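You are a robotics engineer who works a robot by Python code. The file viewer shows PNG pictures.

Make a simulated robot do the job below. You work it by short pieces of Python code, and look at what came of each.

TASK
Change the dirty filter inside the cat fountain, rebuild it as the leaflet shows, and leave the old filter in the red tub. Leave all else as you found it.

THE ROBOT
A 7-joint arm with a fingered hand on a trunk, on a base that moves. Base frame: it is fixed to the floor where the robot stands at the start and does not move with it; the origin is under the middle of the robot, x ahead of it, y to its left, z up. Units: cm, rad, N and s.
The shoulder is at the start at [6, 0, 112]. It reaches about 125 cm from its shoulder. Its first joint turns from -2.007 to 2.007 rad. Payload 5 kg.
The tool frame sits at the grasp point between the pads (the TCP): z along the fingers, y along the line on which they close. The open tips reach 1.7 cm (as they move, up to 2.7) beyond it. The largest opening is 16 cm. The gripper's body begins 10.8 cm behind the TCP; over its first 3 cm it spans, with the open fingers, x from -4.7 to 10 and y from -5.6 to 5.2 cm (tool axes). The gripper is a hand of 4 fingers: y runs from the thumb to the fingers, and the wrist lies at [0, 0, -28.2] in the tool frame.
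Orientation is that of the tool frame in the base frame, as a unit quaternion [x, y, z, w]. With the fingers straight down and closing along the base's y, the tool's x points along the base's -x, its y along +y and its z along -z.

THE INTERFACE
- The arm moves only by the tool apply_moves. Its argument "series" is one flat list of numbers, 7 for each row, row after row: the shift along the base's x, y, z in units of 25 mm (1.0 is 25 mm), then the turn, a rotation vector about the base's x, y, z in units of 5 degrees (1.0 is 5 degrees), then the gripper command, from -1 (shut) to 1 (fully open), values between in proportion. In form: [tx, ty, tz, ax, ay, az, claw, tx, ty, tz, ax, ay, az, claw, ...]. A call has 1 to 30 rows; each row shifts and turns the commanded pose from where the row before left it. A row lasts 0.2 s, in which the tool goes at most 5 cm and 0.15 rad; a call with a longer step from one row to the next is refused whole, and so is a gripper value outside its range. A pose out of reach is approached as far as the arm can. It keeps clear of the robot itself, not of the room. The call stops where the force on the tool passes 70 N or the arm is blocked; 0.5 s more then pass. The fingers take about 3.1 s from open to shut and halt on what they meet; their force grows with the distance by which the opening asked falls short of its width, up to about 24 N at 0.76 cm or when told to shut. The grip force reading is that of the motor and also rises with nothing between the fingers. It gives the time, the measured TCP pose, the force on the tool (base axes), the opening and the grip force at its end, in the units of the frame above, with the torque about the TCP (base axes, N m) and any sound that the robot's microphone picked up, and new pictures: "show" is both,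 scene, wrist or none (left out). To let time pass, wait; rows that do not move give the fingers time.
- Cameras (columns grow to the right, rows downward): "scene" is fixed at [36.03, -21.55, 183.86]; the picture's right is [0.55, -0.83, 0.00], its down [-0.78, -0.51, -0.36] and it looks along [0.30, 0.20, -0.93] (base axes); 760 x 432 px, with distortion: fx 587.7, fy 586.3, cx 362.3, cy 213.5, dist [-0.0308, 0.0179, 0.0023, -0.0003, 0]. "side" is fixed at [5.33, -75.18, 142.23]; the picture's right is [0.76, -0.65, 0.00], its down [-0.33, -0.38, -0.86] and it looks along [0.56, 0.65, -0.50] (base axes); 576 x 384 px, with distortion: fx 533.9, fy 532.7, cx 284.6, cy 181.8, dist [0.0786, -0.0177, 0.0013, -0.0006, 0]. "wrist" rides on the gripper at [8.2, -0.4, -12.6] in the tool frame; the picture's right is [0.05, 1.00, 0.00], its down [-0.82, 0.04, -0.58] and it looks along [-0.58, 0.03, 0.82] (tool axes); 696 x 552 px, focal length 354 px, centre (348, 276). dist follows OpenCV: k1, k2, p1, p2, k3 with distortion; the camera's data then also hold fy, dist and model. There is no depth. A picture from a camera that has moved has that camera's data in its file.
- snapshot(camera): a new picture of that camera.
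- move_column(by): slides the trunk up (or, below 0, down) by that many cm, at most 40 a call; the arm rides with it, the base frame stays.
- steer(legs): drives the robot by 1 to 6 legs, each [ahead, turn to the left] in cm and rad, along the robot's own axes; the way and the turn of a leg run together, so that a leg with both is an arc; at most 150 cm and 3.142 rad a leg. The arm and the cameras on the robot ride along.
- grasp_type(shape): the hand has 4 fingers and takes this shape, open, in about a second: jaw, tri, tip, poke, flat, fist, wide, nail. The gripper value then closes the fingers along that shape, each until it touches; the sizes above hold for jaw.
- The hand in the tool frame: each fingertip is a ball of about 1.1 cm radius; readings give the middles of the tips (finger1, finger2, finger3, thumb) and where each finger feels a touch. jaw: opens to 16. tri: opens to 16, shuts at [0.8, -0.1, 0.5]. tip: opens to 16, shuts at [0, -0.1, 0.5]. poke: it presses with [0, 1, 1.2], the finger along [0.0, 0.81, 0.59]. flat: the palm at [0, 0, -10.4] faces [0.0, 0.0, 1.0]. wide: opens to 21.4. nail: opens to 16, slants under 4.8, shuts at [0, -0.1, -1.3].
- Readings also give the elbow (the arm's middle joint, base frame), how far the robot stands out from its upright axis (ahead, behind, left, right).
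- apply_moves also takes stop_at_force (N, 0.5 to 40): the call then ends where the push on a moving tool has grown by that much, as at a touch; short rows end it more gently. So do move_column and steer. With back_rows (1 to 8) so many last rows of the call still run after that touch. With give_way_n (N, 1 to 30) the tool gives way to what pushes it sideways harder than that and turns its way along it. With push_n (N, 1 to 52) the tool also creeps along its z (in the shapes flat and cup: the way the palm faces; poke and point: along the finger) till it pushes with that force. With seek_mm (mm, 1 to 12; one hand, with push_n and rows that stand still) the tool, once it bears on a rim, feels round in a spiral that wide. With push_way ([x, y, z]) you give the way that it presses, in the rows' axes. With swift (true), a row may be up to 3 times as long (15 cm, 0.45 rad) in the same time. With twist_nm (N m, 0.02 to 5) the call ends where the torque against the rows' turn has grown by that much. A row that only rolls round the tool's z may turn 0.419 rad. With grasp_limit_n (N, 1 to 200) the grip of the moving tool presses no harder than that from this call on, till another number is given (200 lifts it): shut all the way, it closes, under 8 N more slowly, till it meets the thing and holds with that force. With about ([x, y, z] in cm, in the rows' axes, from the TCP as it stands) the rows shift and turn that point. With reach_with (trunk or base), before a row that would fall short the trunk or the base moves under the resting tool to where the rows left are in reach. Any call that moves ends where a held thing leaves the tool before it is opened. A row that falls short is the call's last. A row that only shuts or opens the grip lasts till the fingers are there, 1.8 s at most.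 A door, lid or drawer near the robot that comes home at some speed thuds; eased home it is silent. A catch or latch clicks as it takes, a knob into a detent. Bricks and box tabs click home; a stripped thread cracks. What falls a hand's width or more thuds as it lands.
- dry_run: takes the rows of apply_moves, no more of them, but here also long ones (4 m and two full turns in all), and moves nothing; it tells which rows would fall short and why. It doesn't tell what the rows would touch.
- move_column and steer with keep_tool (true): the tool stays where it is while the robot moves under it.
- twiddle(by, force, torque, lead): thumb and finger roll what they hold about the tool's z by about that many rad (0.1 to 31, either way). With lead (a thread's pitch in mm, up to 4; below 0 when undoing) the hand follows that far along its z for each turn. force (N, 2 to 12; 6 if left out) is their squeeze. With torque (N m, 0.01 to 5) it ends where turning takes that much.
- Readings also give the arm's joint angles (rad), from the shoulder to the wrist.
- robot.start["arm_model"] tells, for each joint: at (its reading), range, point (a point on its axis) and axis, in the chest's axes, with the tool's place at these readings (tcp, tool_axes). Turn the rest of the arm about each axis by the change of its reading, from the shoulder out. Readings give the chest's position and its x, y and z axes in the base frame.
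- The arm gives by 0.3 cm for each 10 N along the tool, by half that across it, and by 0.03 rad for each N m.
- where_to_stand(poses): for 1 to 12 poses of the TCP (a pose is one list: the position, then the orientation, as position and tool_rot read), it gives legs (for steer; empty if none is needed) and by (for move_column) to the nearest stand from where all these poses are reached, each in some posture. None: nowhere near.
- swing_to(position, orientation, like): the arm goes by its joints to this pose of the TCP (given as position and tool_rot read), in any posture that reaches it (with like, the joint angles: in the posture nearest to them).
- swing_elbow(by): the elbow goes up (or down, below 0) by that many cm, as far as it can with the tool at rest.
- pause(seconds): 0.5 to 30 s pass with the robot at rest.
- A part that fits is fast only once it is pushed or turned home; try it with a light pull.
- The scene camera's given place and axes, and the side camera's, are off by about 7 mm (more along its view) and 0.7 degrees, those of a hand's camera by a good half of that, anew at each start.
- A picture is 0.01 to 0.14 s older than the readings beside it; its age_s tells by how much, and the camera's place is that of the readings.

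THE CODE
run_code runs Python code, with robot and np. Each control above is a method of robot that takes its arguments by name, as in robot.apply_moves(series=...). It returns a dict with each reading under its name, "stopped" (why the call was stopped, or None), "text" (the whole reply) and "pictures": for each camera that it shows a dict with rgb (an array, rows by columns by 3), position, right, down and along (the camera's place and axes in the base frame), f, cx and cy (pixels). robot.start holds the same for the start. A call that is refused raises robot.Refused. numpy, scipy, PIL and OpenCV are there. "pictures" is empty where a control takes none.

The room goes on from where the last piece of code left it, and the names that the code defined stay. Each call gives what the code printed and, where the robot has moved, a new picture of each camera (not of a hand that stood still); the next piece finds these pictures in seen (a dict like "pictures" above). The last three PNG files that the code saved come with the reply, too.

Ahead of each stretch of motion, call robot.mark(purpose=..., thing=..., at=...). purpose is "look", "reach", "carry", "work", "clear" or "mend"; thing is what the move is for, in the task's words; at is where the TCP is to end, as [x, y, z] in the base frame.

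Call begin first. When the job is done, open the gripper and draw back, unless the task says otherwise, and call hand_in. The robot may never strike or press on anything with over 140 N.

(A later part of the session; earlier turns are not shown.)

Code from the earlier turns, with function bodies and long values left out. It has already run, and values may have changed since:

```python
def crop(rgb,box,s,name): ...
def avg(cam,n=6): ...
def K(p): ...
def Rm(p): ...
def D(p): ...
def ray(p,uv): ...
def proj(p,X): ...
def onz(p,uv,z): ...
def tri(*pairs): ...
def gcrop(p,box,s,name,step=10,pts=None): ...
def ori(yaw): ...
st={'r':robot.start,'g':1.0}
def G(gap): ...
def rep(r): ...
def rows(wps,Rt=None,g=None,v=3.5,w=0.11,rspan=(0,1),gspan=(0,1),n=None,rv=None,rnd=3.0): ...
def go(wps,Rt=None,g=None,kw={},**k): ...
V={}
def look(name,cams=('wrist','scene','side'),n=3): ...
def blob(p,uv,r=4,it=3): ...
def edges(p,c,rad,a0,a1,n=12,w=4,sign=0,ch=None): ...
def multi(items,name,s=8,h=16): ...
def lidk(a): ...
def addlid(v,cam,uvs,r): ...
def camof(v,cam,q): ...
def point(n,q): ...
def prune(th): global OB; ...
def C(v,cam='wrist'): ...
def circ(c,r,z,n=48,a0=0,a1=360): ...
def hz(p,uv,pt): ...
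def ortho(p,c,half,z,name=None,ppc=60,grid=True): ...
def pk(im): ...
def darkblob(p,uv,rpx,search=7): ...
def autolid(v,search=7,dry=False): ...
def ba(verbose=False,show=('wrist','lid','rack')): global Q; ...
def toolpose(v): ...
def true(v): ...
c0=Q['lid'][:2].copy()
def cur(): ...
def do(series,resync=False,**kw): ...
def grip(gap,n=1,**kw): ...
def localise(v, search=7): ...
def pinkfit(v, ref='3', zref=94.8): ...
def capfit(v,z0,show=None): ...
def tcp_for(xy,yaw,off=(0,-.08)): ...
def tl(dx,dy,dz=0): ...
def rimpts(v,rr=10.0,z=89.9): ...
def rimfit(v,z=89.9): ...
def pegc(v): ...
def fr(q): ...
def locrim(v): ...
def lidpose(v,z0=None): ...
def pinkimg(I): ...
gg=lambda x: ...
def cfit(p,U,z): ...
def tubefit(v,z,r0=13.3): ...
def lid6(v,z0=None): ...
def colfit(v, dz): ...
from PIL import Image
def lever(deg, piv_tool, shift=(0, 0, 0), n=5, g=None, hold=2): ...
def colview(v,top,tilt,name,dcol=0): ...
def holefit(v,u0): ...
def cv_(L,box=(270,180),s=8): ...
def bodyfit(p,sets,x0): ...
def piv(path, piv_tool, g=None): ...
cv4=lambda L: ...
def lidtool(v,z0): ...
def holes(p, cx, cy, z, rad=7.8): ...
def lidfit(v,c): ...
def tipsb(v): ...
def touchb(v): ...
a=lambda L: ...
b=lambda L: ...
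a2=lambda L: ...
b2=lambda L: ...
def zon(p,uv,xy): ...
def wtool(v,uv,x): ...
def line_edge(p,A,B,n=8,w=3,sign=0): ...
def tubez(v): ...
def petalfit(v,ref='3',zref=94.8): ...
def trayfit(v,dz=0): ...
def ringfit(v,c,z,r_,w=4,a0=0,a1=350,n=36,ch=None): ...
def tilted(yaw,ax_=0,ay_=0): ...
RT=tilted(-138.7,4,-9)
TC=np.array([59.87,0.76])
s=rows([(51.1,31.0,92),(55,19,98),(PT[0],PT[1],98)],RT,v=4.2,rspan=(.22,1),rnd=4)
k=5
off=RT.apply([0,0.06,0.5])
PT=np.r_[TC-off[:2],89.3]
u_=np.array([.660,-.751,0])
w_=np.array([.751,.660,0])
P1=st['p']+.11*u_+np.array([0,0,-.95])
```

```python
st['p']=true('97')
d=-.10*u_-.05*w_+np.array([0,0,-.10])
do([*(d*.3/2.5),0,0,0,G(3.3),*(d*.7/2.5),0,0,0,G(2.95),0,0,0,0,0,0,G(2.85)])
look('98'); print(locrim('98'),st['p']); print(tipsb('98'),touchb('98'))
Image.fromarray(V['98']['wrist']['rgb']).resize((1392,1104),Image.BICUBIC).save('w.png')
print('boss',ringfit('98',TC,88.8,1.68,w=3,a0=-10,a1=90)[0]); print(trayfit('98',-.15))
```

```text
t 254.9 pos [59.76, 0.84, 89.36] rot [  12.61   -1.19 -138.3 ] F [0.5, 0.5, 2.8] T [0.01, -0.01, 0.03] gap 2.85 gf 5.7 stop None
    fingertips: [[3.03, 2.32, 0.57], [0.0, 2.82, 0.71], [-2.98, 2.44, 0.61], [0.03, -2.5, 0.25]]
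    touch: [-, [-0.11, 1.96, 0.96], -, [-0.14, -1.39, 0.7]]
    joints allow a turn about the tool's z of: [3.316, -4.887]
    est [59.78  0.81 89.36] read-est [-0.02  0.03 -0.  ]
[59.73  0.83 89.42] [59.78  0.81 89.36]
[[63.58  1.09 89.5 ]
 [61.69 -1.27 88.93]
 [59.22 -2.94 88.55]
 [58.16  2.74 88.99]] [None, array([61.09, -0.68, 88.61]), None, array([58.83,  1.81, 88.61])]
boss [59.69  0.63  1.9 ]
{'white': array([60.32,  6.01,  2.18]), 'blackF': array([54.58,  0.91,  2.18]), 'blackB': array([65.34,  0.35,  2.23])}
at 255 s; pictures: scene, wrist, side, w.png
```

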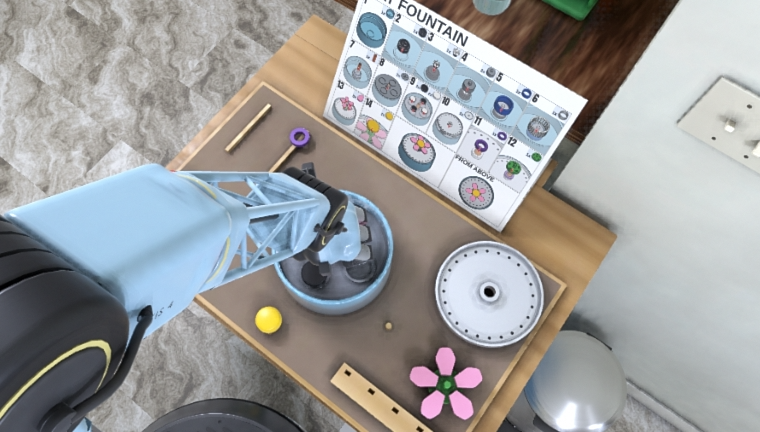

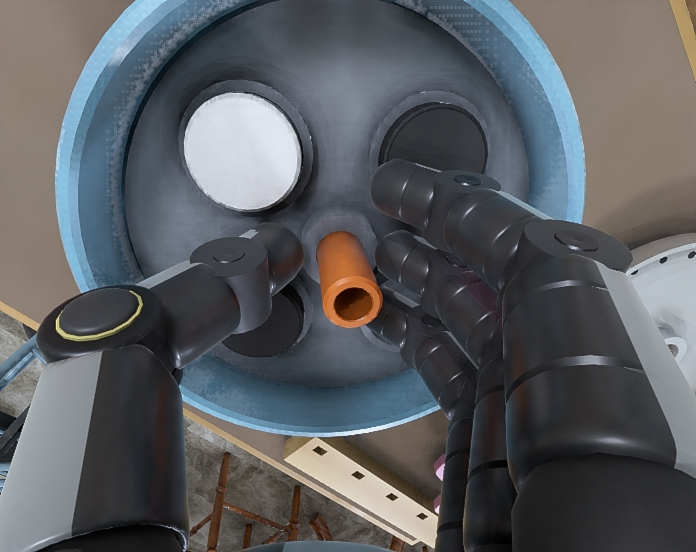

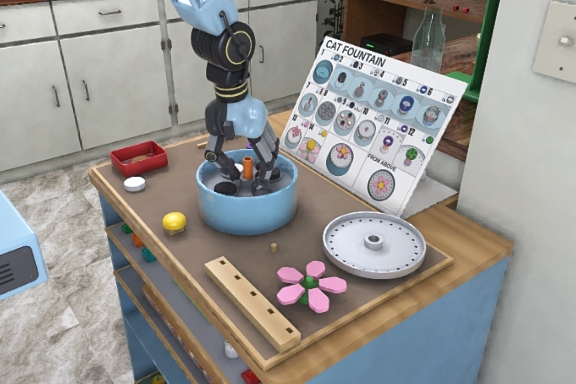

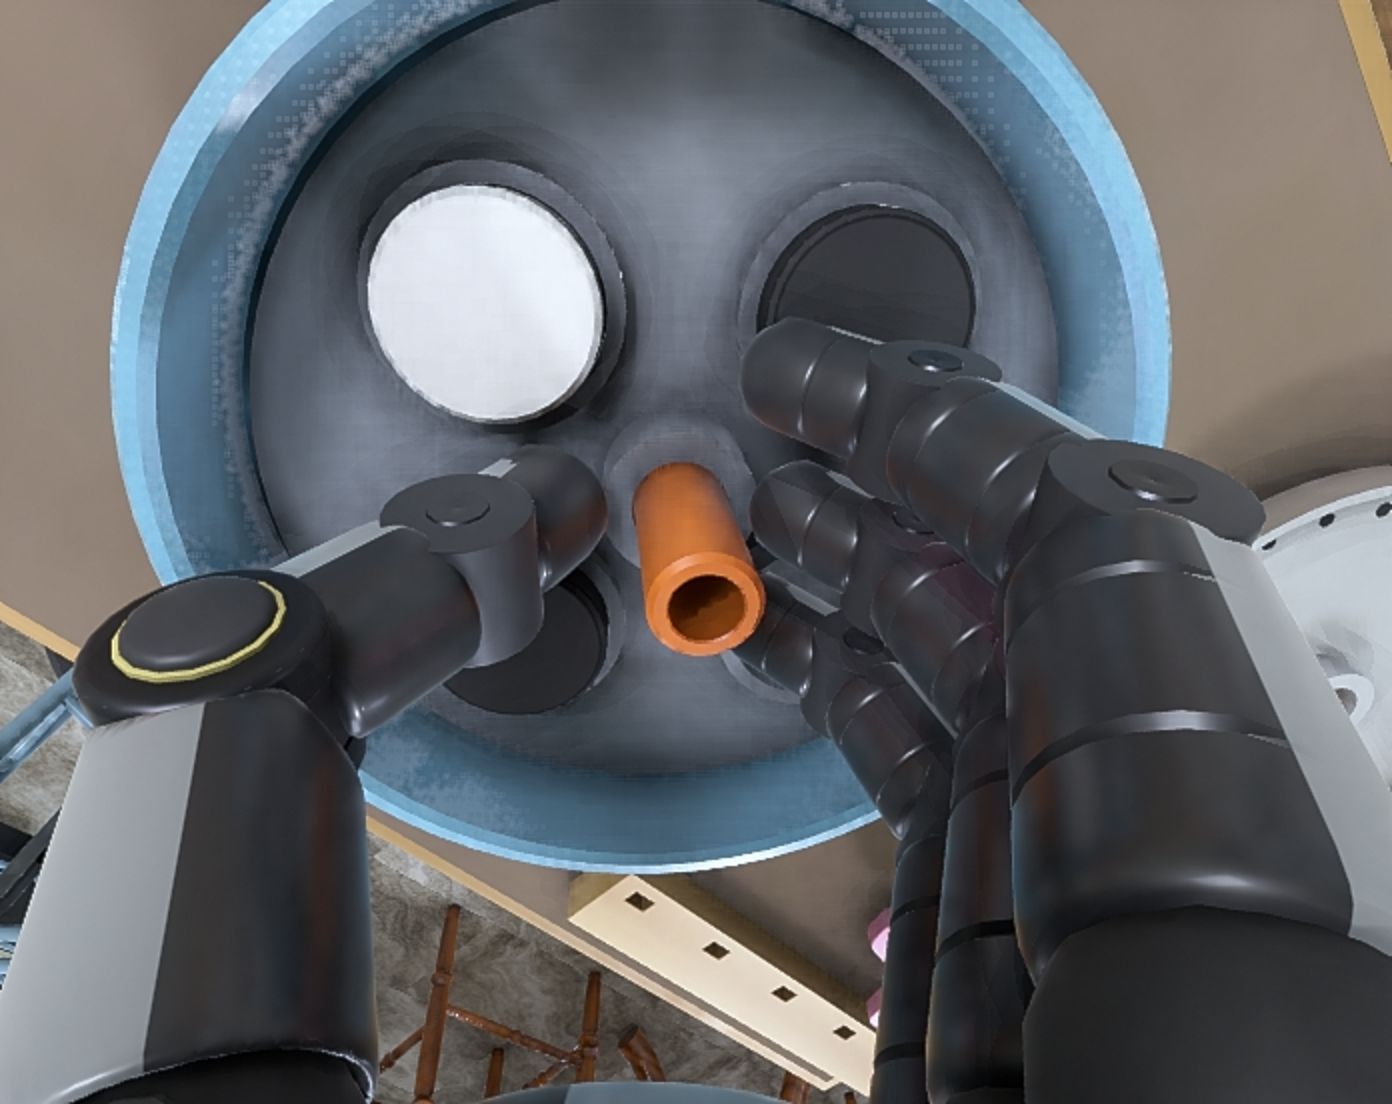

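```python
st['p']=true('98'); pv=np.array([0,0.25,0.55]); P0=st['p']+st['R'].apply(pv); ez=np.array([0,0,1.])
path=[(P0-.10*u_-.02*ez,tilted(-138.7,4,-7.5)),(P0-.18*u_-.06*ez,tilted(-138.7,4,-6.2)),(P0-.26*u_-.14*ez,tilted(-138.7,4,-6)),(P0-.30*u_-.24*ez,tilted(-138.7,4,-6))]
do(piv(path,pv,[G(2.85),G(2.5),G(2.2),G(1.9)]))
look('99'); print(locrim('99'),st['p']); print(tipsb('99'),touchb('99'))
Image.fromarray(V['99']['wrist']['rgb']).resize((1392,1104),Image.BICUBIC).save('w.png')
print(trayfit('99',-.15)); print(tubefit('99',92.9))
```

```text
t 256.2 pos [59.63, 1.2, 89.36] rot [   9.04   -2.37 -138.47] F [-0.1, -2.2, 5.5] T [-0.12, -0.07, 0.01] gap 2.4 gf 16.5 stop None
    fingertips: [[3.04, 1.53, 0.37], [-0.02, 2.92, 0.77], [-3.12, 1.58, 0.44], [0.01, -2.12, 0.33]]
    touch: [-, [-0.18, 2.23, 0.9], -, [-0.1, -1.18, 0.69]]
    joints allow a turn about the tool's z of: [3.142, -4.887]
    est [59.55  1.07 89.19] read-est [0.08 0.13 0.17]
[59.56  1.09 89.41] [59.55  1.07 89.19]
[[62.87  1.95 89.46]
 [61.56 -1.11 88.86]
 [58.33 -2.15 88.77]
 [58.22  2.69 88.93]] [None, array([61.  , -0.69, 88.66]), None, array([58.8 ,  1.92, 88.63])]
{'white': array([60.3 ,  6.07,  2.18]), 'blackF': array([54.56,  1.04,  2.22]), 'blackB': array([65.28,  0.39,  2.25])}
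(array([59.79,  0.84, 92.61]), array([59.92,  0.99,  0.61]))
at 256 s; pictures: scene, wrist, side, w.png
```

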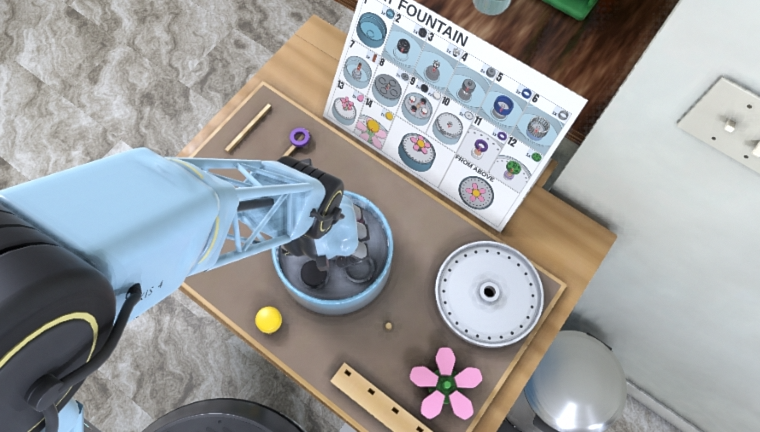

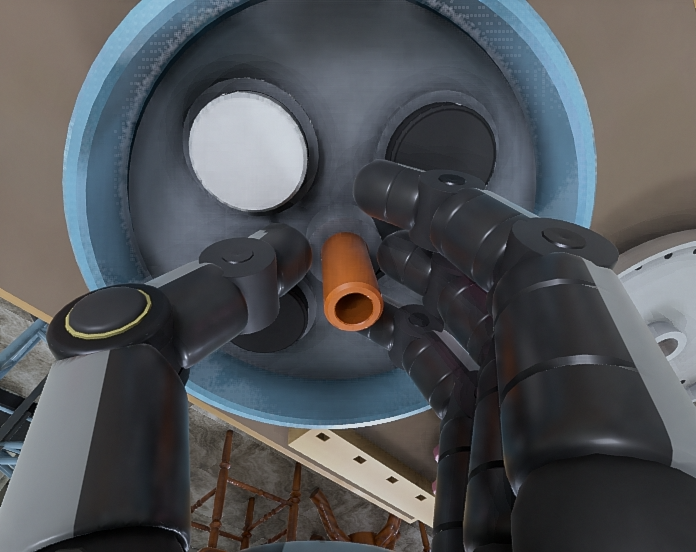

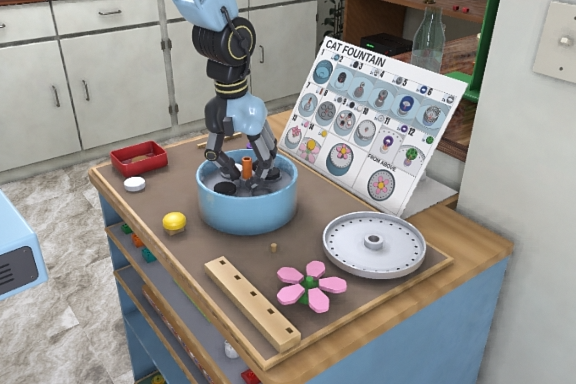

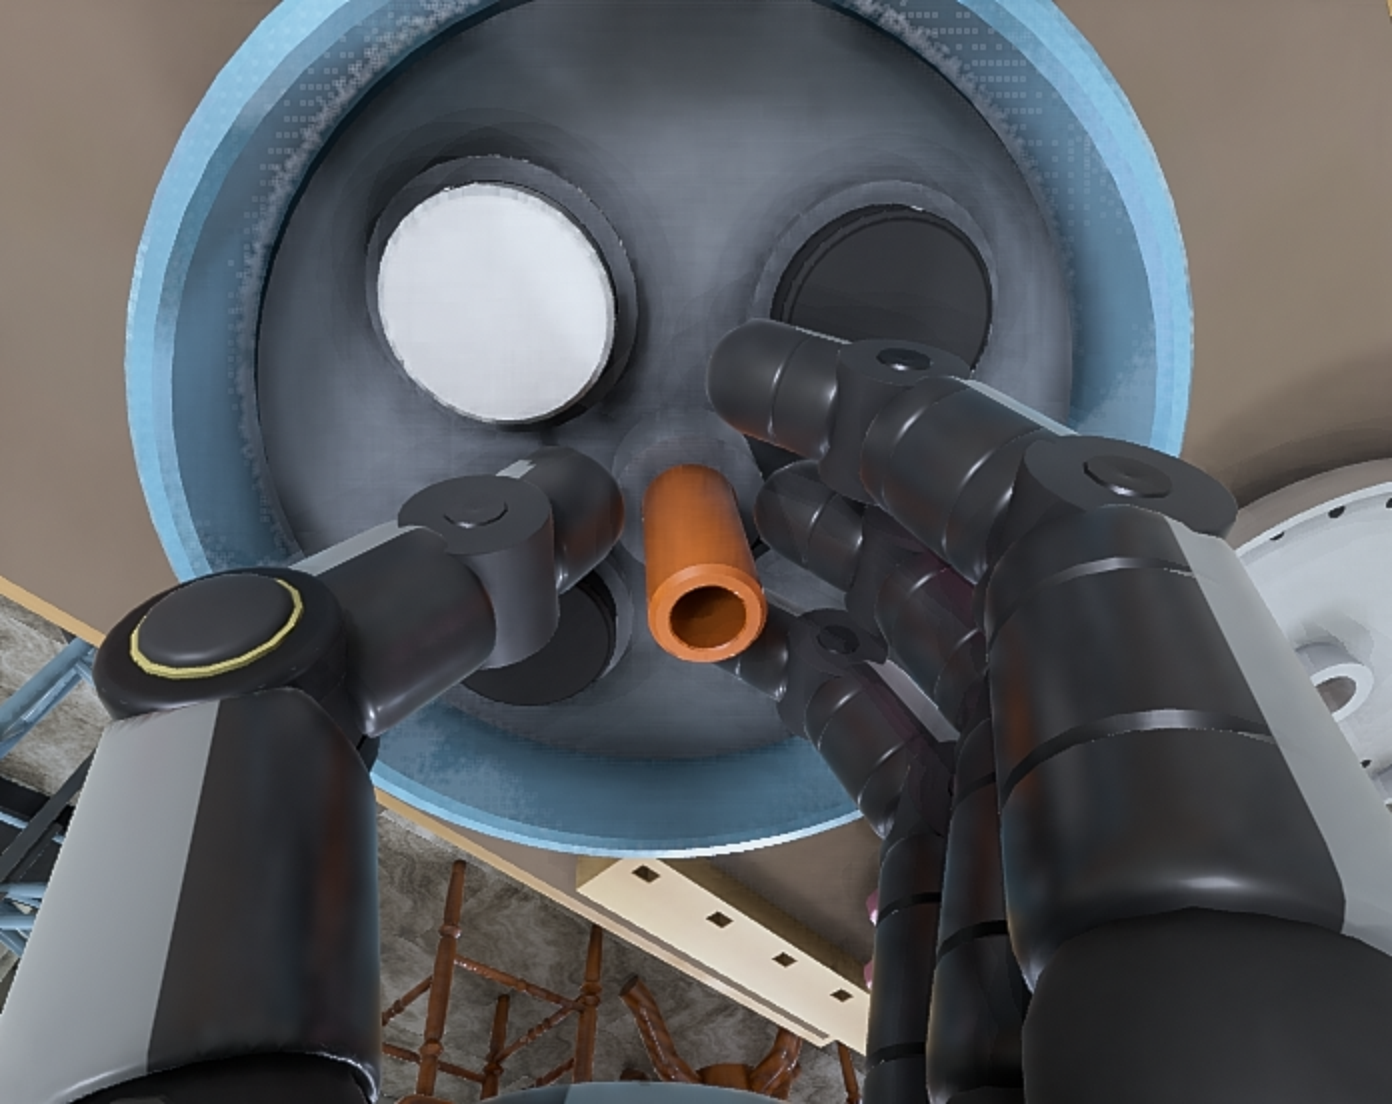

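```python
P0=st['p']+st['R'].apply(pv)
path=[(P0+.03*u_-.2*ez,tilted(-138.7,4,-5.5)),(P0+.05*u_-.4*ez,tilted(-138.7,4,-5)),(P0+.06*u_-.55*ez,tilted(-138.7,4,-4.5)),(P0+.06*u_-.68*ez,tilted(-138.7,4,-4.5))]
do(piv(path,pv))
look('100'); print(locrim('100'),st['p']); print(tipsb('100'),touchb('100'))
Image.fromarray(V['100']['wrist']['rgb']).resize((1392,1104),Image.BICUBIC).save('w.png')
print(trayfit('100',-.15)); print(tubefit('100',92.9))
```

```text
t 257.5 pos [59.68, 1.36, 88.78] rot [   7.26   -2.96 -138.43] F [1.2, 3.0, 10.2] T [-0.04, 0.03, 0.03] gap 2.37 gf 16.0 stop None
    fingertips: [[2.99, 1.32, 0.35], [0.01, 2.96, 0.62], [-3.03, 1.38, 0.45], [0.01, -1.94, 0.14]]
    touch: [-, [-0.32, 2.27, 0.66], -, [-0.32, -1.1, 0.24]]
    joints allow a turn about the tool's z of: [3.142, -4.887]
    est [59.6   1.03 88.51] read-est [0.08 0.33 0.27]
[59.65  1.25 88.88] [59.6   1.03 88.51]
[[62.79  2.24 88.85]
 [61.67 -0.96 88.47]
 [58.34 -1.79 88.3 ]
 [58.4   2.72 88.6 ]] [None, array([60.97, -0.66, 88.36]), None, array([58.71,  1.87, 88.54])]
{'white': array([60.26,  6.06,  2.18]), 'blackF': array([54.5 ,  0.97,  2.17]), 'blackB': array([65.37,  0.3 ,  2.15])}
(array([59.9 ,  1.05, 92.94]), array([59.89,  1.02,  0.62]))
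at 257 s; pictures: scene, wrist, side, w.png
```

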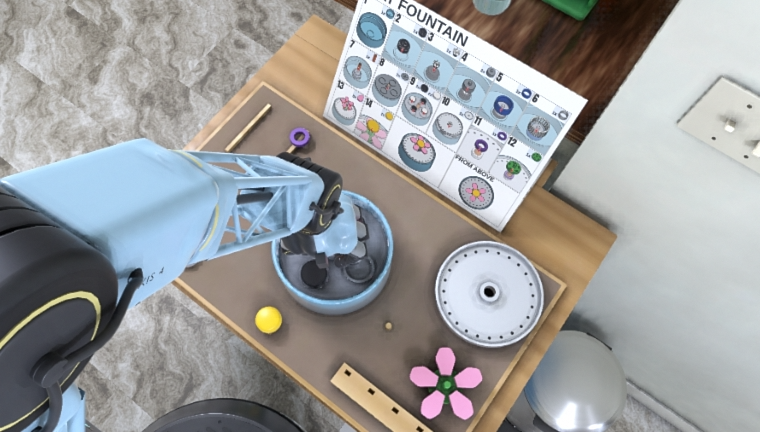

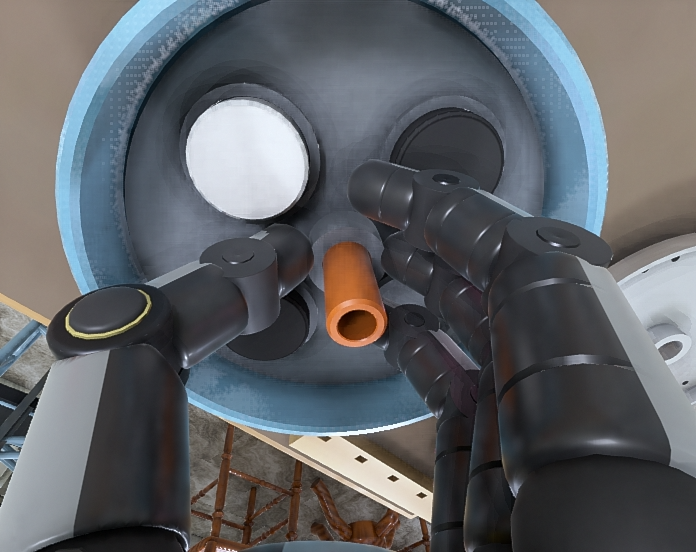

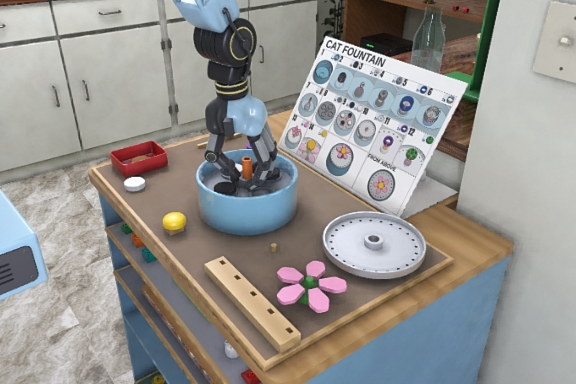

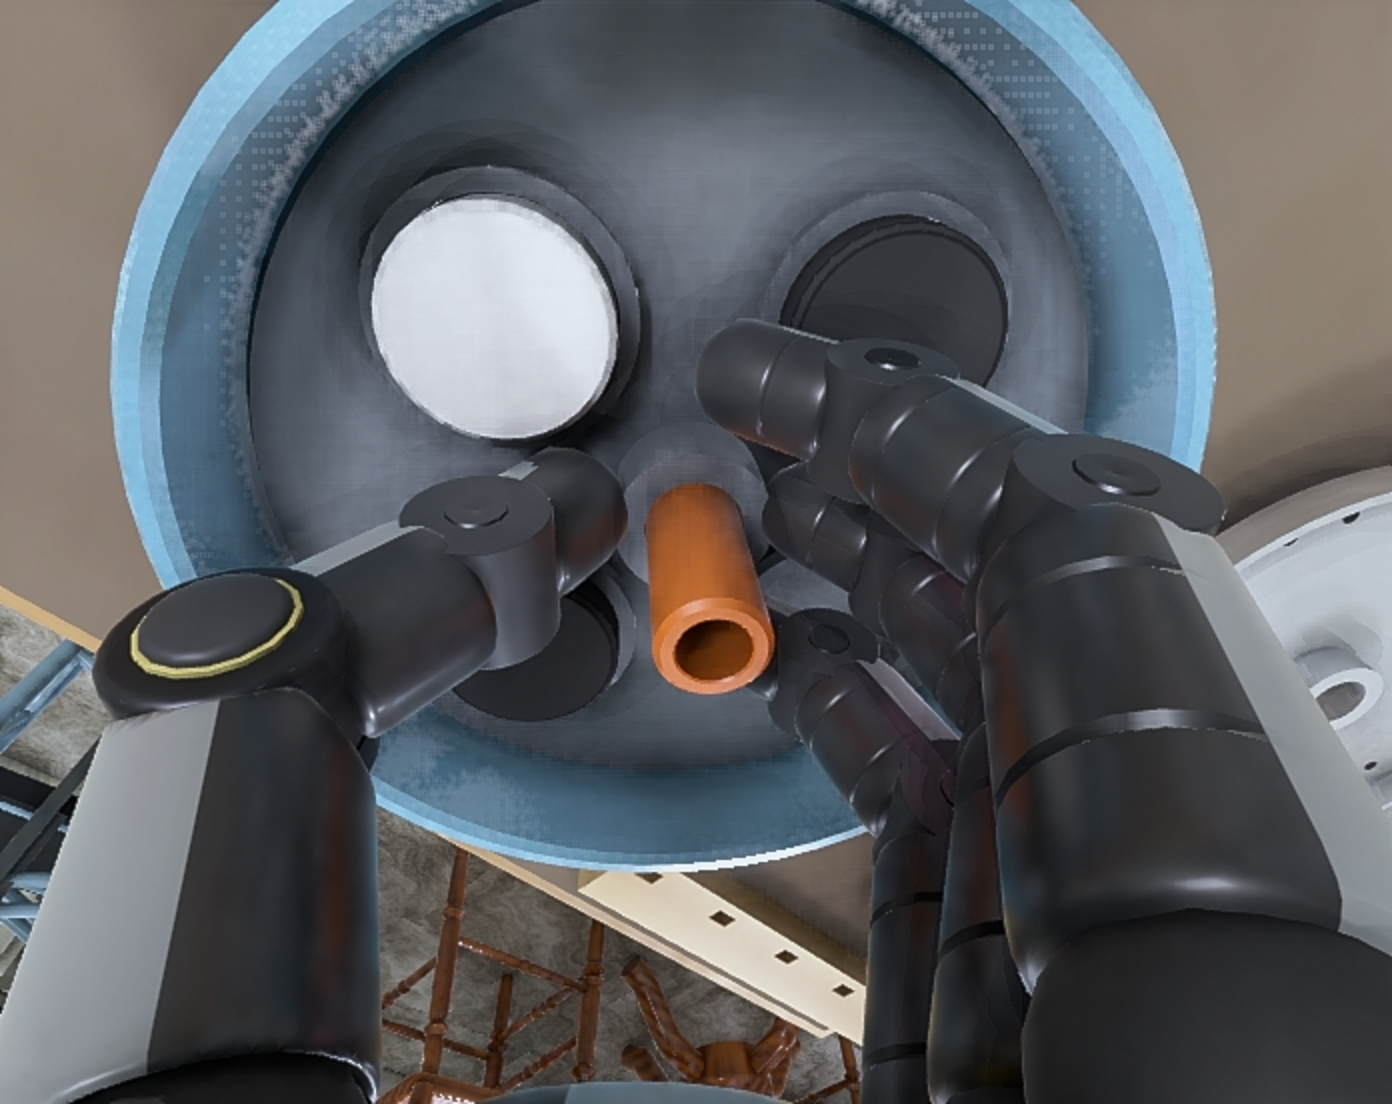

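```python
P0=st['p']+st['R'].apply(pv)
path=[(P0-.2*w_-.05*ez,tilted(-138.7,4,-4)),(P0-.38*w_-.12*ez,tilted(-138.7,4,-3.5))]
do(piv(path,pv))
look('101'); print(locrim('101'),st['p']); print(tipsb('101'),touchb('101'))
def pinchoff(v,c):
    t=tipsb(v); return [np.round([(t[i,:2]-c)@u_[:2],(t[i,:2]-c)@w_[:2]],2) for i in (1,3)]
tf=trayfit('101',-.15); print(tf); print(tubefit('101',92.9))
cc=(tf['blackF'][:2]+tf['blackB'][:2])/2; print(cc,pinchoff('101',cc))
Image.fromarray(V['101']['wrist']['rgb']).resize((1392,1104),Image.BICUBIC).save('w.png')
```

```text
t 258.4 pos [59.54, 1.15, 88.73] rot [   6.38   -3.56 -138.71] F [6.0, 7.5, 10.3] T [-0.04, -0.01, 0.08] gap 2.29 gf 13.9 stop None
    fingertips: [[2.93, 1.42, 0.45], [0.01, 2.96, 0.62], [-3.01, 1.51, 0.34], [0.0, -1.97, 0.38]]
    touch: [[3.06, 2.52, 0.95], [-0.29, 2.34, 0.71], -, [-0.29, -1.16, 0.31]]
    joints allow a turn about the tool's z of: [3.142, -4.887]
    est [59.33  0.79 88.39] read-est [0.21 0.36 0.34]
[59.56  1.11 88.8 ] [59.33  0.79 88.39]
[[62.73  1.97 88.64]
 [61.57 -1.12 88.41]
 [58.33 -2.01 88.39]
 [58.31  2.59 88.27]] [array([63.6 ,  1.22, 88.23]), array([60.95, -0.85, 88.25]), None, array([58.62,  1.79, 88.39])]
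{'white': array([60.18,  5.93,  2.19]), 'blackF': array([54.46,  0.91,  2.25]), 'blackB': array([65.26,  0.32,  2.21])}
(array([60.07,  1.1 , 93.9 ]), array([59.52,  0.41,  0.7 ]))
[59.86  0.61] [array([2.43, 0.14]), array([-2.51,  0.14])]
at 258 s; pictures: scene, wrist, side, w.png
```

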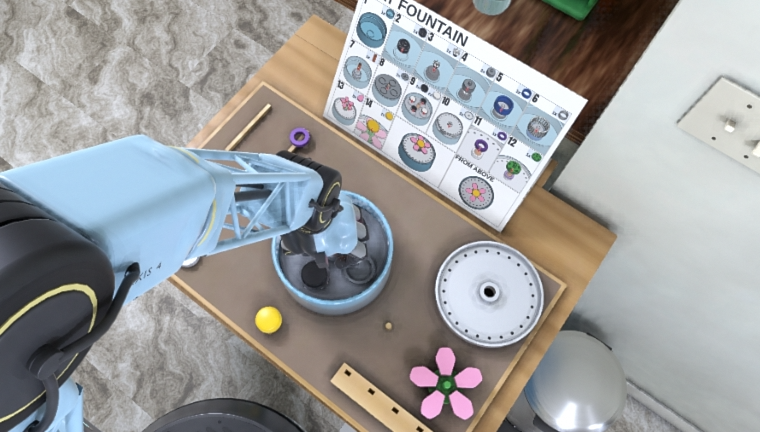

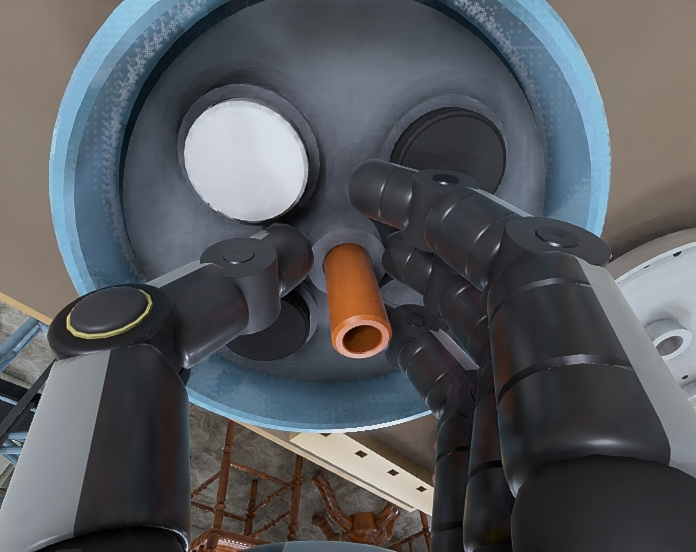

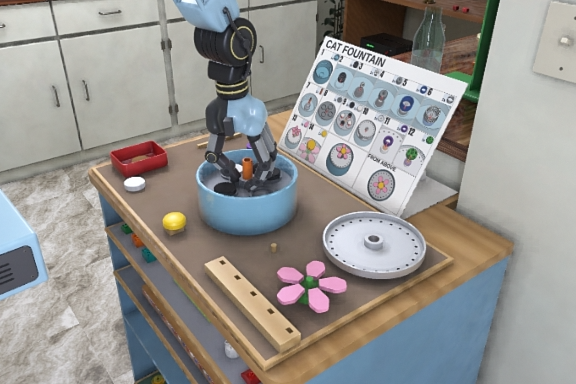

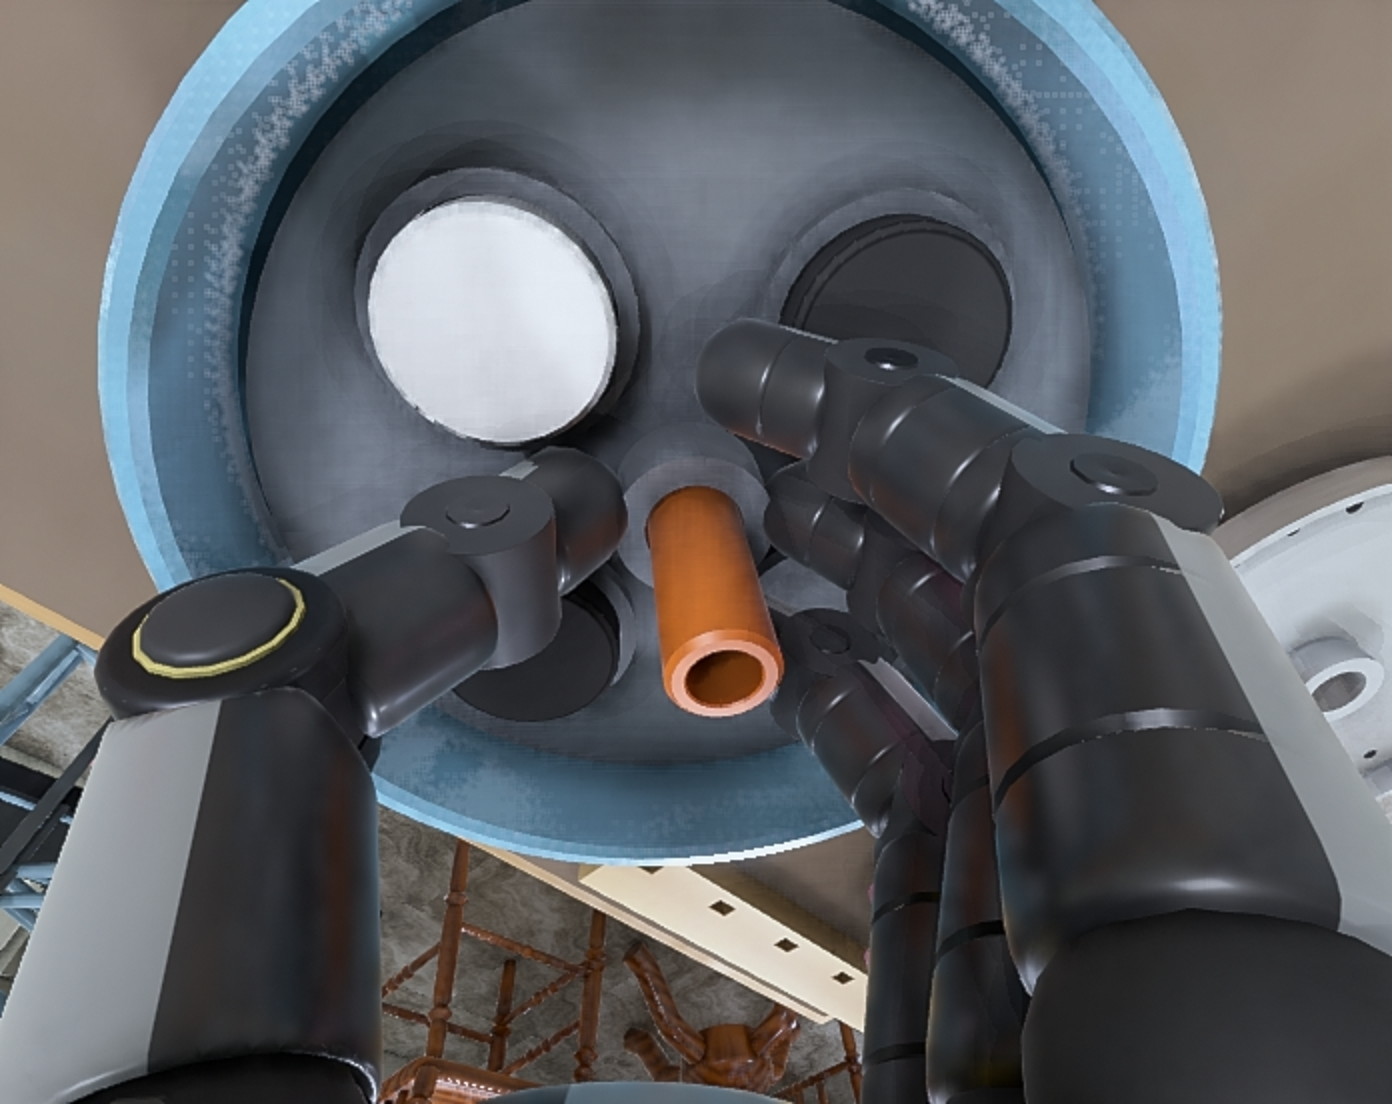

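```python
robot.mark(purpose='carry',thing='filter tray',at=[68.8,-25.0,85.6])
go([(59.56,1.13,88.8),(59.58,1.15,89.7)],None,None,n=6,rnd=.2)
look('102'); print(locrim('102'),st['p']); print(tipsb('102'),touchb('102'))
tf=trayfit('102',.7); print(tf); print(tubefit('102',92.9))
Image.fromarray(V['102']['wrist']['rgb']).resize((1392,1104),Image.BICUBIC).save('w.png')
```

```text
t 260.0 pos [59.77, 1.21, 89.66] rot [   5.79   -3.41 -138.88] F [1.9, 1.2, -1.3] T [0.04, -0.09, 0.01] gap 2.23 gf 7.7 stop None
    fingertips: [[2.93, 1.42, 0.45], [0.05, 2.78, 0.73], [-3.04, 1.81, 0.49], [-0.09, -2.3, 0.34]]
    touch: [[3.18, 2.27, 1.17], [-0.29, 2.03, 0.69], -, [-0.24, -1.23, 0.38]]
    joints allow a turn about the tool's z of: [3.142, -4.887]
    est [59.58  1.15 89.7 ] read-est [ 0.19  0.06 -0.04]
[59.6   1.17 89.62] [59.58  1.15 89.7 ]
[[62.77  2.02 89.44]
 [61.51 -0.9  89.09]
 [58.53 -2.19 89.09]
 [58.06  2.84 89.11]] [array([63.58,  1.53, 88.8 ]), array([60.77, -0.56, 89.06]), None, array([58.65,  1.94, 89.14])]
{'white': array([60.3 ,  6.04,  2.12]), 'blackF': array([54.55,  1.16,  2.1 ]), 'blackB': array([65.28,  0.4 ,  2.11])}
(array([59.81,  1.22, 93.7 ]), array([59.37,  0.74,  0.68]))
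at 260 s; pictures: scene, wrist, side, w.png
```

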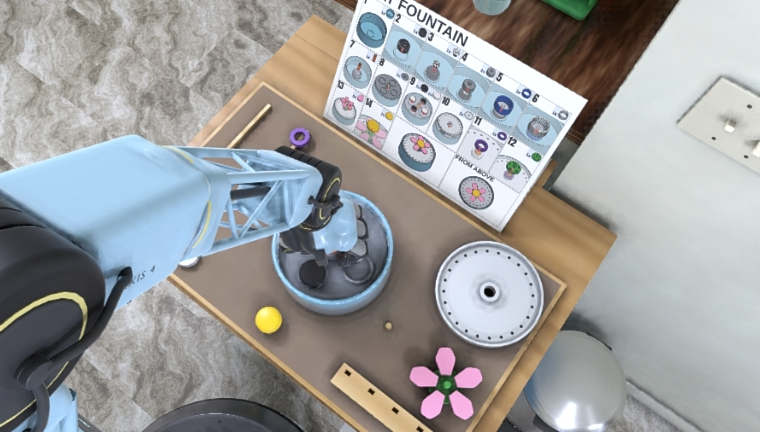

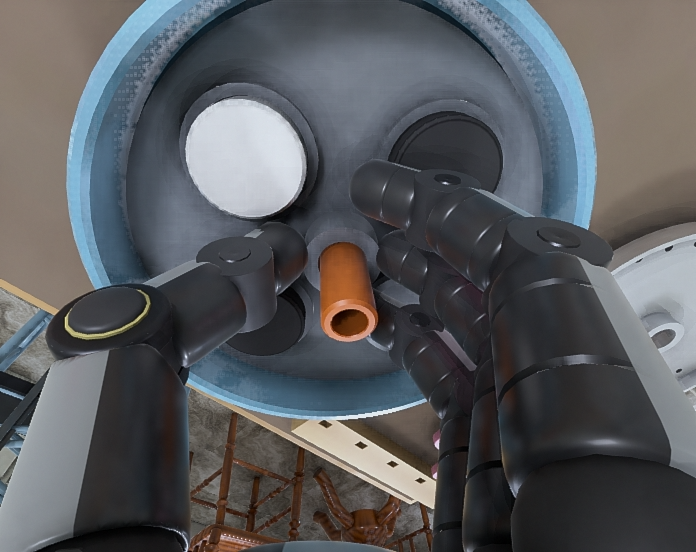

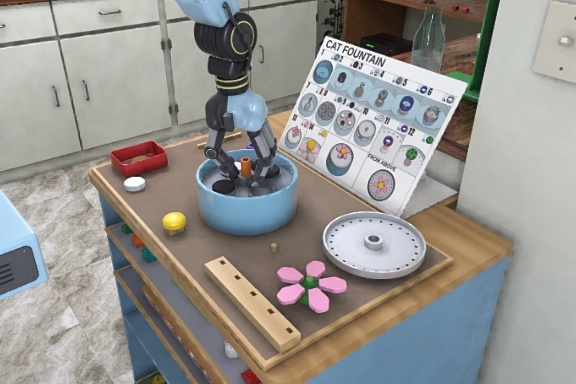

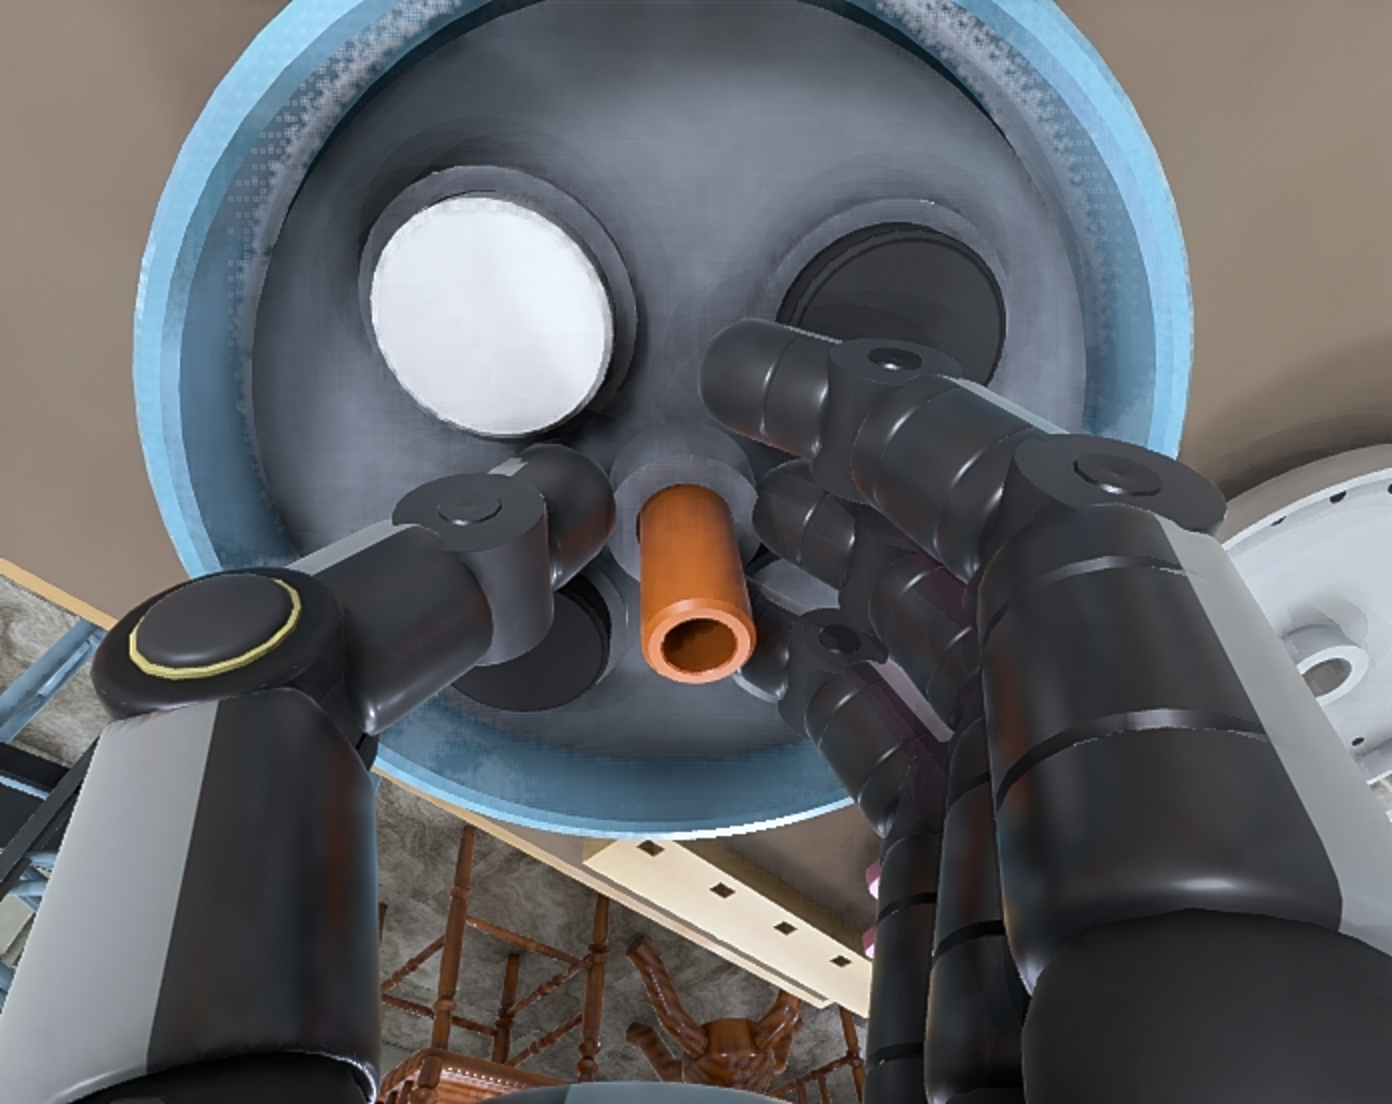

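```python
ims=[]
for v in ['97','99','100','101','102']:
    p=C(v,'side'); u=proj(p,[c0[0],c0[1],92.85])[0]
    box=(int(u[0])-22,int(u[1])-18,int(u[0])+22,int(u[1])+36)
    gcrop(p,box,7,'t.png',step=0,pts=np.r_[proj(p,circ(c0,1.0,92.85,13))]); ims.append(np.array(Image.open('t.png')))
Image.fromarray(np.hstack(ims)).save('a.png')
ims=[]
for v in ['99','100','101','102']:
    p=C(v); u=proj(p,[c0[0],c0[1],92.85])[0]
    box=(int(u[0])-45,int(u[1])-100,int(u[0])+45,int(u[1])+50)
    gcrop(p,box,4,'t.png',step=0,pts=np.r_[proj(p,circ(c0,1.0,92.85,25))]); ims.append(np.array(Image.open('t.png')))
Image.fromarray(np.hstack(ims)).save('b.png')
import os; os.remove('t.png')
```

```text
at 260 s; pictures: a.png, b.png
```

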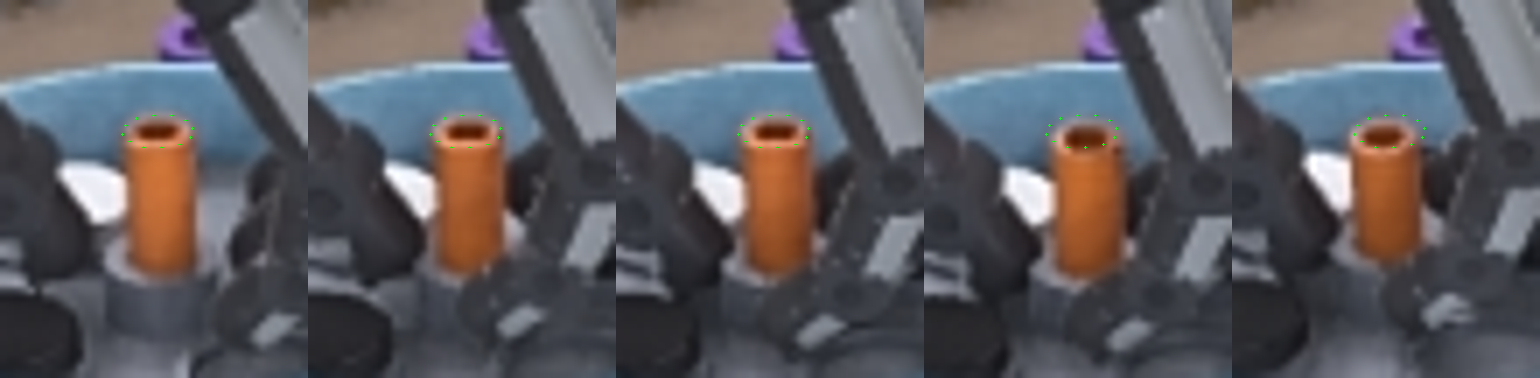

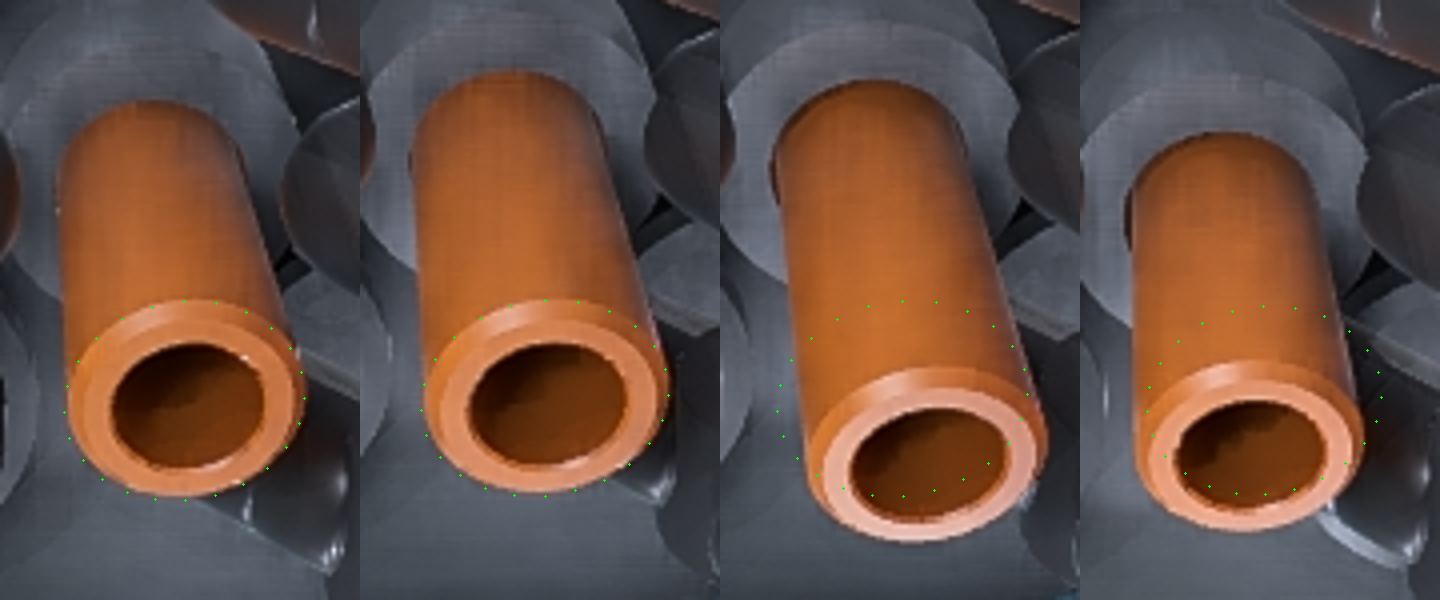

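```python
P0=st['p']+st['R'].apply(pv)
path=[(P0+.14*w_+.15*ez,tilted(-138.7,3.7,-4.2)),(P0+.2*w_-.03*u_+.6*ez,tilted(-138.7,3.4,-5)),(P0+.2*w_-.06*u_+1.2*ez,tilted(-138.7,3.2,-5.2)),(P0+.2*w_-.06*u_+1.6*ez,tilted(-138.7,3.2,-5.2))]
do(piv(path,pv,[G(1.7),G(1.45),G(1.3),G(1.3)]))
look('103'); print(locrim('103'),st['p']); print(tipsb('103'),touchb('103'))
tf=trayfit('103',2.0); print(tf); print(tubefit('103',92.9))
p=C('103'); gcrop(p,(0,0,696,552),2,'w.png',step=0,pts=proj(p,circ(c0,1.0,92.85,25)))
```

```text
t 261.3 pos [59.47, 1.3, 91.34] rot [   7.42   -1.34 -138.95] F [-1.1, 0.4, -1.4] T [-0.01, -0.01, 0.02] gap 1.96 gf 21.9 stop None
    fingertips: [[3.08, 1.3, 0.42], [0.01, 2.94, 0.79], [-3.03, 1.32, 0.36], [-0.01, -2.01, 0.32]]
    touch: [-, [-0.23, 2.25, 0.73], -, [-0.43, -1.07, 0.43]]
    joints allow a turn about the tool's z of: [3.142, -4.887]
    est [59.68  1.31 91.3 ] read-est [-0.21 -0.01  0.04]
[59.59  1.29 91.31] [59.68  1.31 91.3 ]
[[62.79  2.33 91.23]
 [61.59 -0.91 90.67]
 [58.21 -1.69 90.75]
 [58.3   2.81 90.88]] [None, array([60.95, -0.55, 90.68]), None, array([58.61,  1.82, 90.79])]
{'white': array([60.12,  6.03,  2.19]), 'blackF': array([54.48,  0.94,  2.24]), 'blackB': array([65.25,  0.34,  2.14])}
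(array([59.79,  0.99, 93.32]), array([59.61,  0.79,  0.64]))
at 261 s; pictures: scene, wrist, side, w.png
```

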